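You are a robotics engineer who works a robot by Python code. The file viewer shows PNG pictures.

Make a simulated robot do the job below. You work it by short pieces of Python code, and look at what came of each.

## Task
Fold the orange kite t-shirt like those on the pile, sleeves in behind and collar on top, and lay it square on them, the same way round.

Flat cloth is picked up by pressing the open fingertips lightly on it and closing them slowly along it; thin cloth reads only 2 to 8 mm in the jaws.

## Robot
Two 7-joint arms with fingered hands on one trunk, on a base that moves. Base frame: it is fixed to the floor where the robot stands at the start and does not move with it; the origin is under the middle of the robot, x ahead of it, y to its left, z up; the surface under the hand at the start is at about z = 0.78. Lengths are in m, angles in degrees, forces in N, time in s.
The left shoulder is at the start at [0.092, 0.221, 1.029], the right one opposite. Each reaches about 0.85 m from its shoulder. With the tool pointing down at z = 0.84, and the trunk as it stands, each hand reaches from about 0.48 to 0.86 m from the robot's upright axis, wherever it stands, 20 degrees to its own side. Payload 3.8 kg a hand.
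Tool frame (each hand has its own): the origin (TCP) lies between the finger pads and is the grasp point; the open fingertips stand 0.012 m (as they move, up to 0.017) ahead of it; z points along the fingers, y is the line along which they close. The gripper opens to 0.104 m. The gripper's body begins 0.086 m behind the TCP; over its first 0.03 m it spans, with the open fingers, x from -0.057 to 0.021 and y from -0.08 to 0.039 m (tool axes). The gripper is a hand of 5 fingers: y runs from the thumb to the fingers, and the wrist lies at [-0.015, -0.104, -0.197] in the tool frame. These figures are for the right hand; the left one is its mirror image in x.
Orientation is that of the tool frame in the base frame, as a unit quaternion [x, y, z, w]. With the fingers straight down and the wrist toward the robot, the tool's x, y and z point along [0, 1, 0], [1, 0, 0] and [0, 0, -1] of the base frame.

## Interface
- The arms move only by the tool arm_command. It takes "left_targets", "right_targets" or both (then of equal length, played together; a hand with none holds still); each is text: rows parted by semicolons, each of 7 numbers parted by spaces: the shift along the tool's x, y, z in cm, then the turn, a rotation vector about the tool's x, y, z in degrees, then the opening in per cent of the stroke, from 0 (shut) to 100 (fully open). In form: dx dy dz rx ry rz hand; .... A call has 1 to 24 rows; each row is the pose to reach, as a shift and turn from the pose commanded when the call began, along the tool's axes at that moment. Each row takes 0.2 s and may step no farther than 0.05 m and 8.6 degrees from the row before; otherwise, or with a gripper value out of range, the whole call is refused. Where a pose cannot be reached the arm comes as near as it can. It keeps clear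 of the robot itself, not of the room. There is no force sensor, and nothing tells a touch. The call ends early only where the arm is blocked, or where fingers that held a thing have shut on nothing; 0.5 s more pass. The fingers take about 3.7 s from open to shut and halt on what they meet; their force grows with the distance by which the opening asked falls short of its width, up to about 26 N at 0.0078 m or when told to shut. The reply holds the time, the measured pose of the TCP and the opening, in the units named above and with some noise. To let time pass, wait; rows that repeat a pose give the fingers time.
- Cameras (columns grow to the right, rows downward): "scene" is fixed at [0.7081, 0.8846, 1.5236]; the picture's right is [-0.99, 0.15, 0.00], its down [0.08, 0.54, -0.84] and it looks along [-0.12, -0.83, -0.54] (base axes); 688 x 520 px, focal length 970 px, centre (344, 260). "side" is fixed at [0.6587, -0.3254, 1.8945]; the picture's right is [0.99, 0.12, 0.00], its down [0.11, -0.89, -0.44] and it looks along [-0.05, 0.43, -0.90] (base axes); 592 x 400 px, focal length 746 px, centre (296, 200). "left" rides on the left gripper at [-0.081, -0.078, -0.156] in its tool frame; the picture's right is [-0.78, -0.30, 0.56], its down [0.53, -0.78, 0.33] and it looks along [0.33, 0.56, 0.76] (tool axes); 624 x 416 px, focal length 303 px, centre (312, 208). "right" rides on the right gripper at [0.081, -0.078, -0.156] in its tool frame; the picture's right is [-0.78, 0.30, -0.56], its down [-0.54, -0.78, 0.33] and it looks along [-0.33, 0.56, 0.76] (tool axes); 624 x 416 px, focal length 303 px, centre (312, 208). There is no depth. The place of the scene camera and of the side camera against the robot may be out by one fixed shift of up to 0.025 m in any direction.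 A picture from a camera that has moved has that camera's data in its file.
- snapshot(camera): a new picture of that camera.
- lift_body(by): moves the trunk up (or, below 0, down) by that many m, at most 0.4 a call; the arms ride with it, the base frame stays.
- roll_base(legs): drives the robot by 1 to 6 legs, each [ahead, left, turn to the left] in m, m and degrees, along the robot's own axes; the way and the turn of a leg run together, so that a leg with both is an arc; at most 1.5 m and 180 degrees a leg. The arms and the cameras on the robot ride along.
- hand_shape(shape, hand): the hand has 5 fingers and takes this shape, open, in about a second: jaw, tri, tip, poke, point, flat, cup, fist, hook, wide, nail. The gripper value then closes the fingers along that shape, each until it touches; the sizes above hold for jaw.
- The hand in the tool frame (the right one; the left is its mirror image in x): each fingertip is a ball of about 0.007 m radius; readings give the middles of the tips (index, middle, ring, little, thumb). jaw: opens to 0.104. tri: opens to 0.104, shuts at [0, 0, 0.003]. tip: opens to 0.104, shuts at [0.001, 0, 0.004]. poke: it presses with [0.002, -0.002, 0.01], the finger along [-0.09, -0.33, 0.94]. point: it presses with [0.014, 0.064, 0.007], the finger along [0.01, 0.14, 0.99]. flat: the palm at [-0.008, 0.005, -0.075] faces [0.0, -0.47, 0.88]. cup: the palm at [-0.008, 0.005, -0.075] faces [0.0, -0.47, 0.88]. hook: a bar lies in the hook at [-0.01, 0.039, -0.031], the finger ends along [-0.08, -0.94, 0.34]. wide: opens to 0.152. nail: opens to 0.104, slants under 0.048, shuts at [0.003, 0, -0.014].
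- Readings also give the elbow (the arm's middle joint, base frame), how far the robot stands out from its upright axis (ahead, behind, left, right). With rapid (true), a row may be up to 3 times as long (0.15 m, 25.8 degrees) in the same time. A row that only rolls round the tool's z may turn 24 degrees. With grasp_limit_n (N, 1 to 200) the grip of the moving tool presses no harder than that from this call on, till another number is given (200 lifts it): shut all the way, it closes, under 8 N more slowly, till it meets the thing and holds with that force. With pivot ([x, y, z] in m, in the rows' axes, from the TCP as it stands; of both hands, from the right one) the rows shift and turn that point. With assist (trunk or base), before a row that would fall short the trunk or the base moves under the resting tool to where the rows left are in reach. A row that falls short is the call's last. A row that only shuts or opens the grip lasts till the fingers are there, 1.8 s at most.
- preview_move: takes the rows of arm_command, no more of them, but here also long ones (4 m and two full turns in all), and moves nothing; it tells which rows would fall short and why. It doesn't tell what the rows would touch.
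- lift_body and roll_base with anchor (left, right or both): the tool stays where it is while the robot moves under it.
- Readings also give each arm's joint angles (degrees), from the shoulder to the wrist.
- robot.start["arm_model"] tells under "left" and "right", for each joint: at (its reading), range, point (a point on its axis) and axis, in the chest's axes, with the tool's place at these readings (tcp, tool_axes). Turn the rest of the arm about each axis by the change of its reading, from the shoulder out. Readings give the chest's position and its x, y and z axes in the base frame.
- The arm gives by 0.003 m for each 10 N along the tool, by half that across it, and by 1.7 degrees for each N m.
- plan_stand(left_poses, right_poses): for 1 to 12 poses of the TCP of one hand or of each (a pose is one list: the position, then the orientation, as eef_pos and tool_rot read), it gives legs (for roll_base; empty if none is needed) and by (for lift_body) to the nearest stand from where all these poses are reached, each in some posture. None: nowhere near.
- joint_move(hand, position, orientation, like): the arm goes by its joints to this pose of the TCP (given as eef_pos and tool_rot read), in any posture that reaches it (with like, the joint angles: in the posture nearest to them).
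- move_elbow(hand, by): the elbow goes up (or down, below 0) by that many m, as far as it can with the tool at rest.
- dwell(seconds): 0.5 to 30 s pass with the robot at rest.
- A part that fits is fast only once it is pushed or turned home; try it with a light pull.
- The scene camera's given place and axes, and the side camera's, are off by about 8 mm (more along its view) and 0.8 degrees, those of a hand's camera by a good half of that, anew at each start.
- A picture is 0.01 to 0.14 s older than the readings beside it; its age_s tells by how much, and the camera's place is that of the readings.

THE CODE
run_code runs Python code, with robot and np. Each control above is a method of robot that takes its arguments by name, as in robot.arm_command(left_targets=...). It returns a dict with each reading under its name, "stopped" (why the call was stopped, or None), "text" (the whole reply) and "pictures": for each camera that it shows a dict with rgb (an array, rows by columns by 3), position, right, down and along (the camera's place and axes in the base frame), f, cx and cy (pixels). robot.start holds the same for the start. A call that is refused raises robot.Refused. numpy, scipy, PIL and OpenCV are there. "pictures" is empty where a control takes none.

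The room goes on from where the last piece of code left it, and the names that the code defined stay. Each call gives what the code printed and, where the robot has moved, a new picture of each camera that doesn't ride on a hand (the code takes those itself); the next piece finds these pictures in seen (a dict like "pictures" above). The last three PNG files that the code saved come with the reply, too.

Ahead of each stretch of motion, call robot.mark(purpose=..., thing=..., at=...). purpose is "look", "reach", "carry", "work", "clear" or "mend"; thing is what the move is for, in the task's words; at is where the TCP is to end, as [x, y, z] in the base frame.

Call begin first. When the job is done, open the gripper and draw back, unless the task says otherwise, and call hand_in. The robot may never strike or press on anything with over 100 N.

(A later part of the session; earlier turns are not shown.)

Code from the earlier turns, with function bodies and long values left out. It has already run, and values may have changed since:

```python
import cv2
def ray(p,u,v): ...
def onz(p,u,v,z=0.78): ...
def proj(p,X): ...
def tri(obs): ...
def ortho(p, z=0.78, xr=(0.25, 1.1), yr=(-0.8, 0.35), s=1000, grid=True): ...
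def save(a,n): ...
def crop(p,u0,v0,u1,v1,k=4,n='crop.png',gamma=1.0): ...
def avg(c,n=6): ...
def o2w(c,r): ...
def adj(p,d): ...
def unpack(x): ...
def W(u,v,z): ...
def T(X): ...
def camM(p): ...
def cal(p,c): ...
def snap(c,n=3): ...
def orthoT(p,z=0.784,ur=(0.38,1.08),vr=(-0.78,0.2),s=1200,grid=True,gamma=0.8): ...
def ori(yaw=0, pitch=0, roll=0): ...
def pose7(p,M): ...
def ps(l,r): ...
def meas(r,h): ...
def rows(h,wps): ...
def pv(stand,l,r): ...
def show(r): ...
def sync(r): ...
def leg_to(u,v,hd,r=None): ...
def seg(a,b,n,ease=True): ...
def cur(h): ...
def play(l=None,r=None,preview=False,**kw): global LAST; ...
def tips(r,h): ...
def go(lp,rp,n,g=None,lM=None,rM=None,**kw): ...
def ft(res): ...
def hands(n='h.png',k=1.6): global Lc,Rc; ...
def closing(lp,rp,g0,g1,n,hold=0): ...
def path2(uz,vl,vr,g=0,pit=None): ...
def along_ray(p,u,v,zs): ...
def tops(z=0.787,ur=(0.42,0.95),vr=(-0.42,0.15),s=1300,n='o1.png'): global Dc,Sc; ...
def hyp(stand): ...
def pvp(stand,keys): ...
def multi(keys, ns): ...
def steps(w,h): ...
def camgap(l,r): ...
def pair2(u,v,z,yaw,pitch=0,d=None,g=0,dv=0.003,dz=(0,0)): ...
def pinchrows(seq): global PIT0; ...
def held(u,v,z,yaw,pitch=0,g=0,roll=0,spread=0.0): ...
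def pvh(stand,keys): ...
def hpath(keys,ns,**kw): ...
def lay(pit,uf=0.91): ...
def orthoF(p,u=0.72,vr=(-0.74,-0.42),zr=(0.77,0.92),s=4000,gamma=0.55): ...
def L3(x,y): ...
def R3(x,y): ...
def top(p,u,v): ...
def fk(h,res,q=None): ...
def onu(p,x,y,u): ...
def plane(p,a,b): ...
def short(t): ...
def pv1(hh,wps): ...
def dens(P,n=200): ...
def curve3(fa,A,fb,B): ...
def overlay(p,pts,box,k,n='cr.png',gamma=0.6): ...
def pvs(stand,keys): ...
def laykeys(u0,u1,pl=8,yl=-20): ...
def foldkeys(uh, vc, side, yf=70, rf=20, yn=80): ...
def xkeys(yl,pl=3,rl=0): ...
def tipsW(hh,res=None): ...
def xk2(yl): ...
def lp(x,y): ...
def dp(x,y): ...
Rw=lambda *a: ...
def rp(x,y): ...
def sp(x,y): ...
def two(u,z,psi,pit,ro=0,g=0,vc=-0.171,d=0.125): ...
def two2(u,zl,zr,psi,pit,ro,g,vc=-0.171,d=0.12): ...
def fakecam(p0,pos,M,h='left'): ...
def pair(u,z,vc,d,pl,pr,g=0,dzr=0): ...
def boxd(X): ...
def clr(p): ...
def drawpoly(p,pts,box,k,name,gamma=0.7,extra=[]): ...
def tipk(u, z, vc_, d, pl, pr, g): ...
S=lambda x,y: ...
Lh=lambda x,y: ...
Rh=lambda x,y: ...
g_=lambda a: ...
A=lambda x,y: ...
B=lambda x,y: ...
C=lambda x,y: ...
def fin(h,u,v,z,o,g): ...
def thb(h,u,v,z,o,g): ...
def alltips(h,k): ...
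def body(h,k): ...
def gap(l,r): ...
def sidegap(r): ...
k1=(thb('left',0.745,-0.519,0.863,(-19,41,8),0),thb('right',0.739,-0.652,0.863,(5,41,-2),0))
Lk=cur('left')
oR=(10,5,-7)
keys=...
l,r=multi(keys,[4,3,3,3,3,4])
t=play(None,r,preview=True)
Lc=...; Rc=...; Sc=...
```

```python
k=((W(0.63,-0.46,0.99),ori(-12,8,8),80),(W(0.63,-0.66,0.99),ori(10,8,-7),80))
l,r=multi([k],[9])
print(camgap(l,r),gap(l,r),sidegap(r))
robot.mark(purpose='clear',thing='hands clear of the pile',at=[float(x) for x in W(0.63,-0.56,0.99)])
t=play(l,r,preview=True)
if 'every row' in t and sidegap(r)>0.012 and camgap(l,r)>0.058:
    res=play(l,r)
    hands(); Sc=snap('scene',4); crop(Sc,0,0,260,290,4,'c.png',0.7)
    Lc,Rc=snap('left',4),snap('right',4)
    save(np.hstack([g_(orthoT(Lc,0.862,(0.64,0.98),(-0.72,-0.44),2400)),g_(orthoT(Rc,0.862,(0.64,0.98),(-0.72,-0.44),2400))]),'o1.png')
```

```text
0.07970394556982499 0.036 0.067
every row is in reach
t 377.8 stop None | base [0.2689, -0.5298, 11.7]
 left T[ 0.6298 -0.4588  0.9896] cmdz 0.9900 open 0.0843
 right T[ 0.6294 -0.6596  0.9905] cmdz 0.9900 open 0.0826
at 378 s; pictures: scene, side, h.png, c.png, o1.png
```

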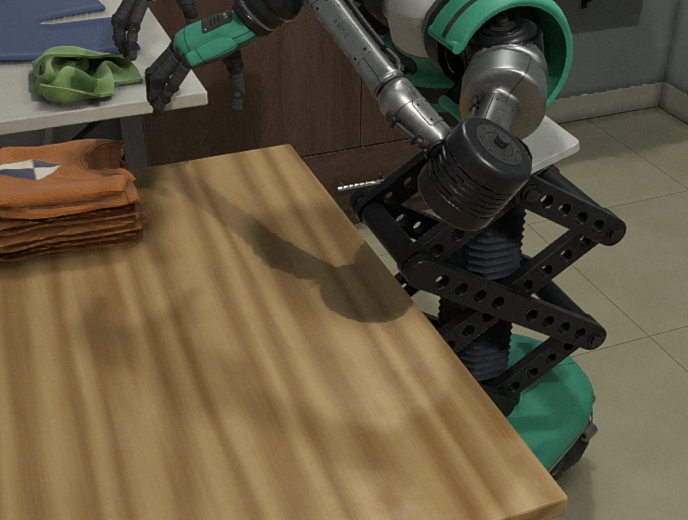

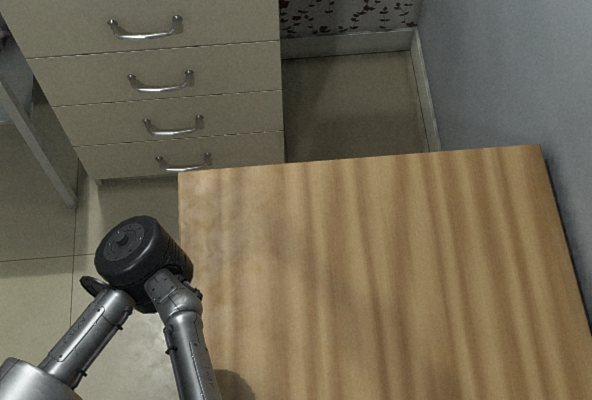

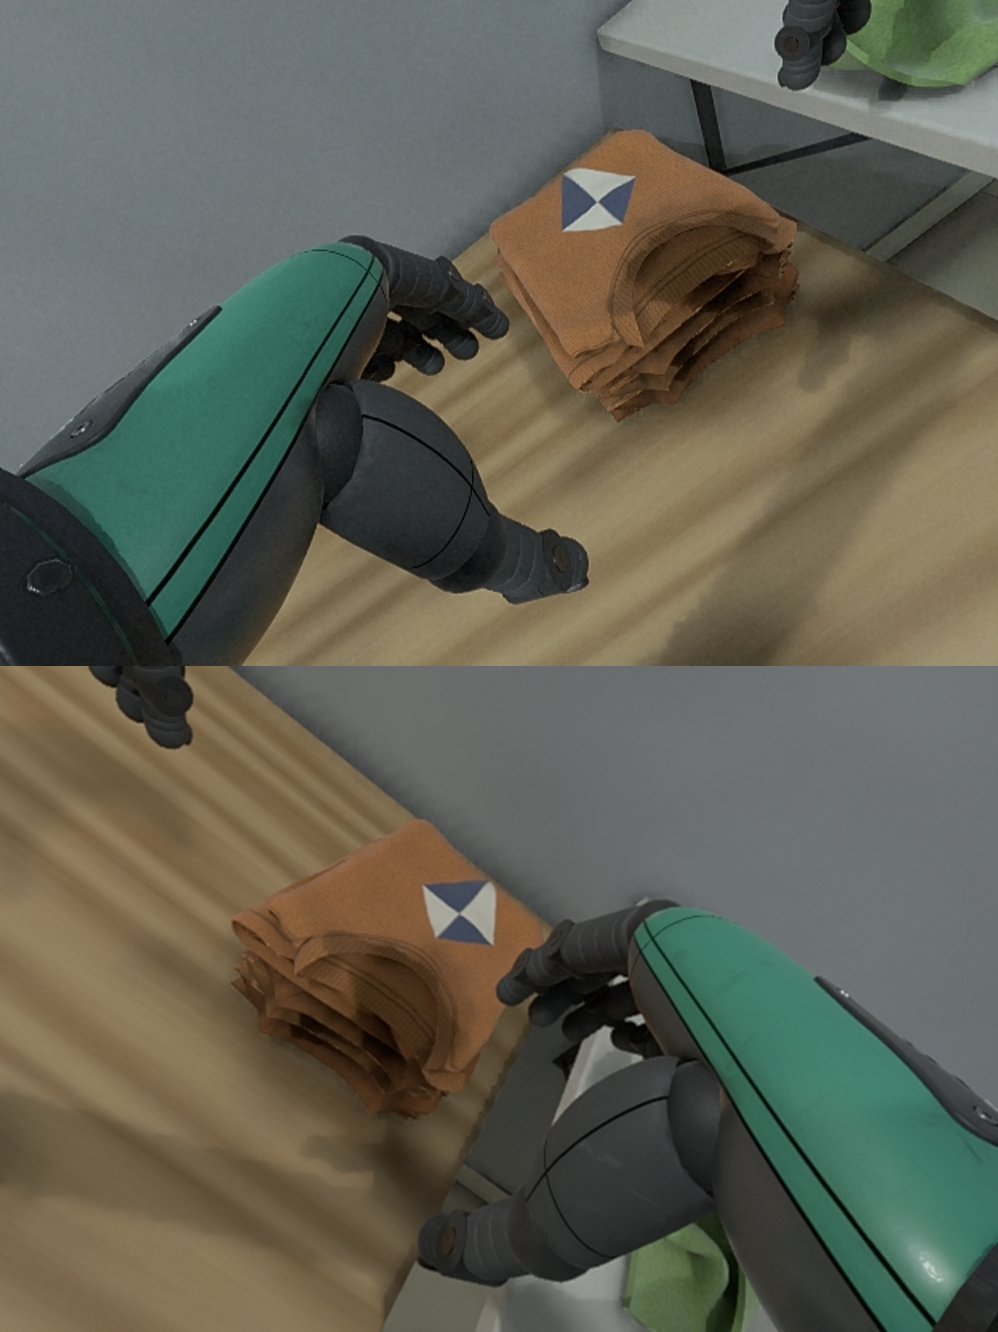

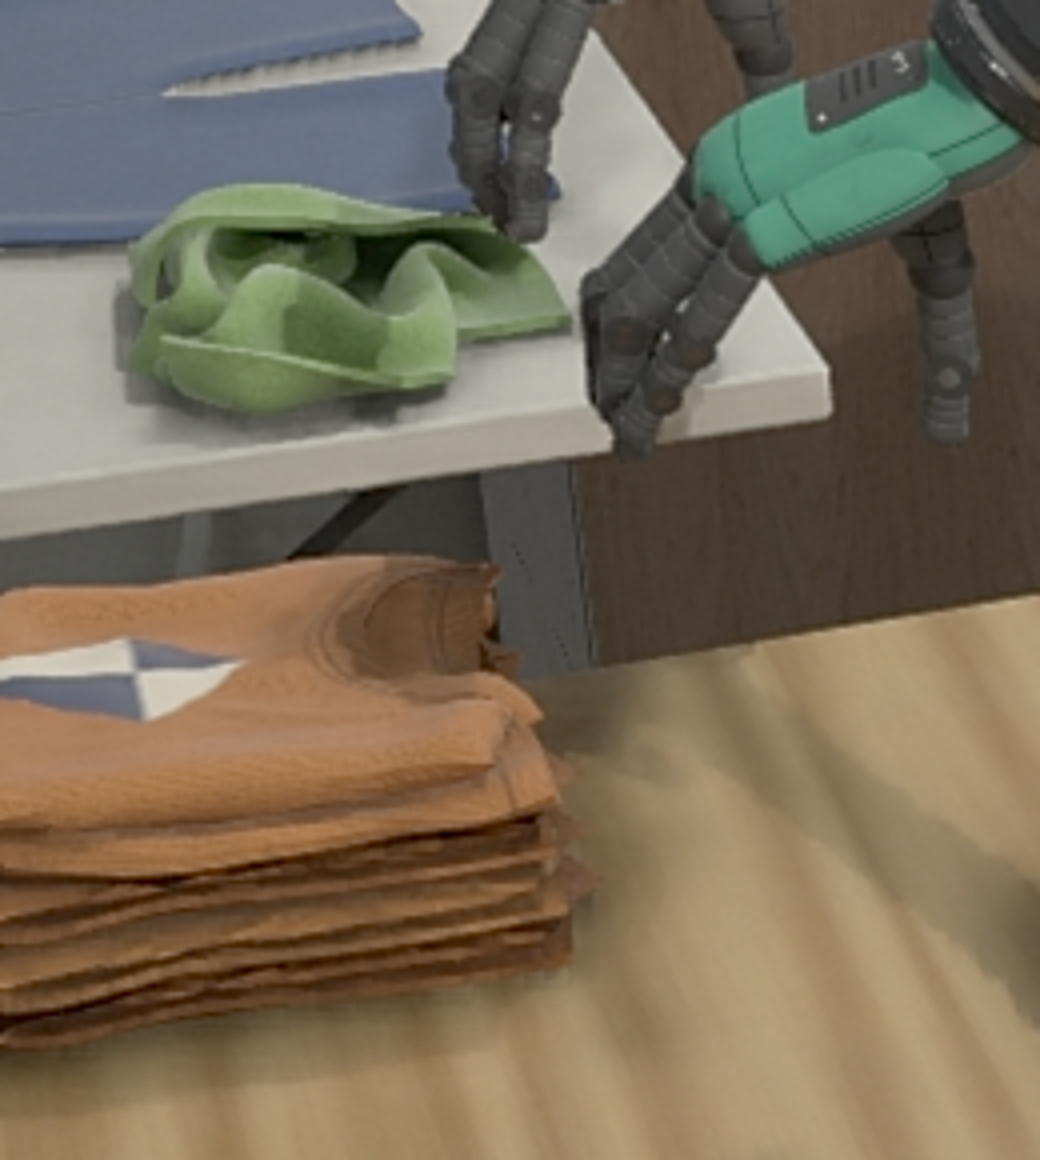

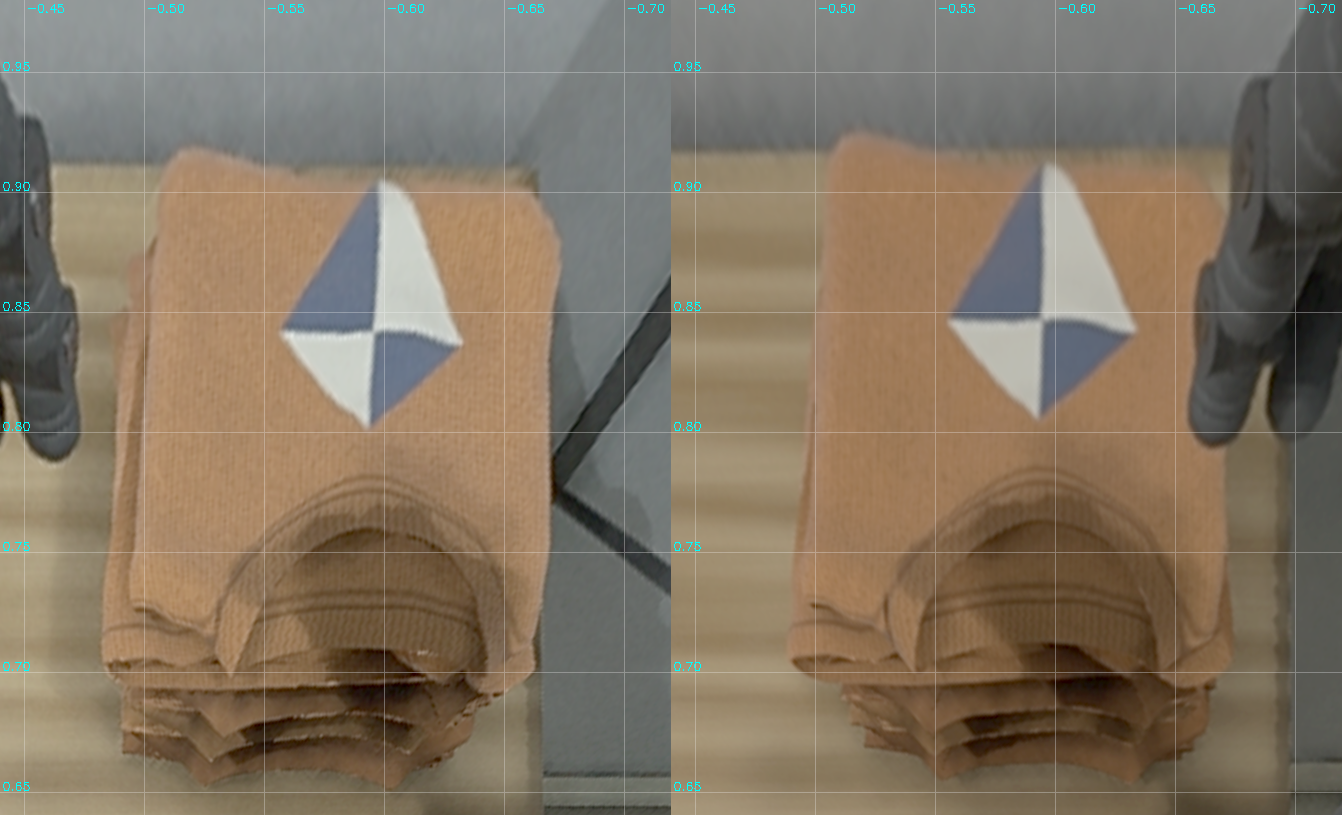

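```python
S0=robot.start['pictures']['scene']
f_=lambda p:cv2.resize(g_(p['rgb'][0:290,0:220]),None,fx=3,fy=3,interpolation=cv2.INTER_CUBIC)
save(np.hstack([f_(S0),f_(Sc)]),'cmp.png')
for nm,o in dict(kc=[Lh(597,202),Rh(461,914),(Sc,134/4,676/4)],colL=[Lh(642,346),Rh(295,972),(Sc,541/4,718/4)],hemL=[Lh(575,388),Rh(233,922)],farL=[Lh(492,225),Rh(420,820)]).items():
    X,e=tri(o); print(nm,np.round(T(X),3))
```

```text
kc [ 0.84  -0.596  0.867]
colL [ 0.707 -0.538  0.854]
hemL [ 0.718 -0.482  0.841]
farL [ 0.901 -0.514  0.872]
at 378 s; pictures: cmp.png
```

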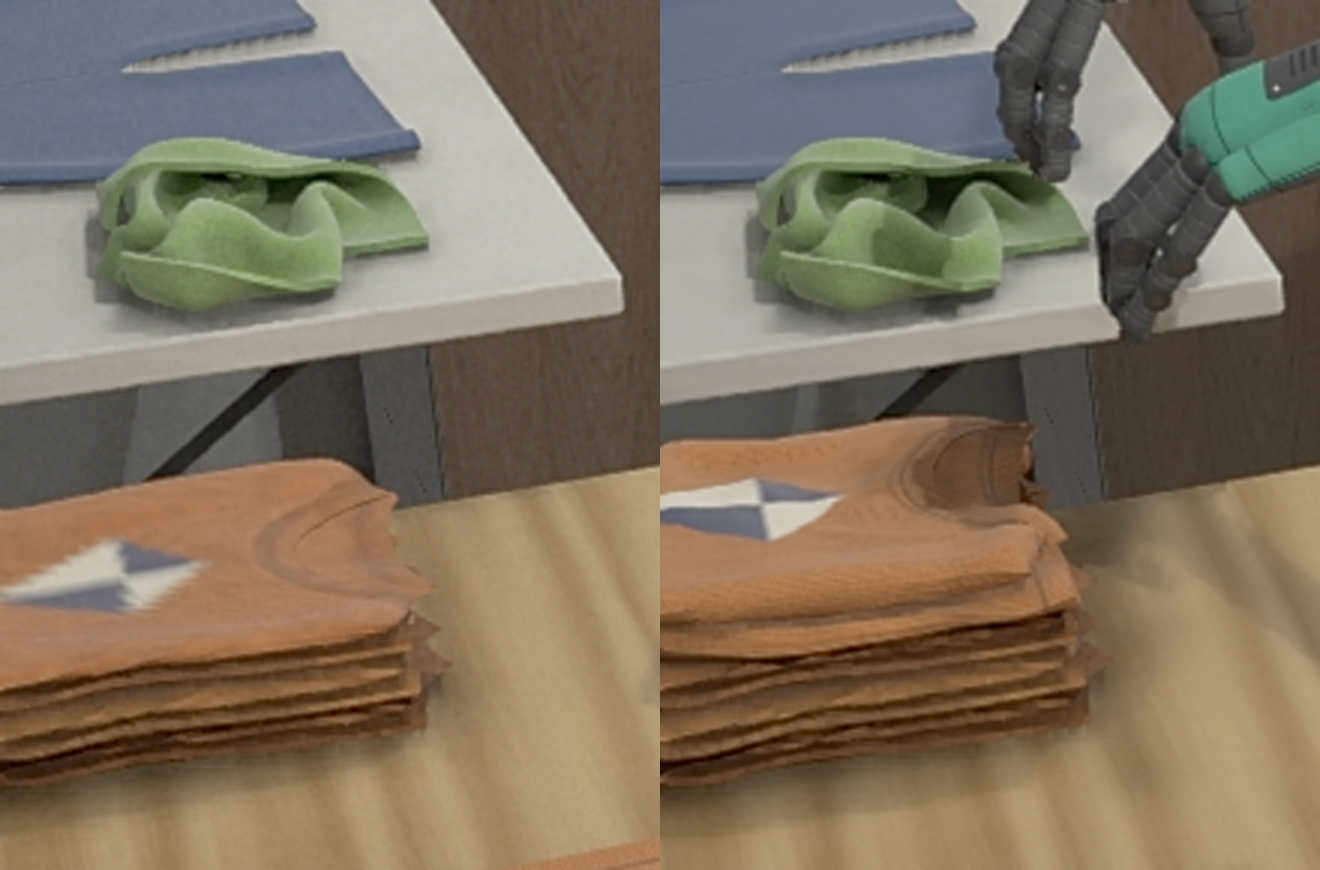

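Request:
hand_in()

```text
Handed in.
```

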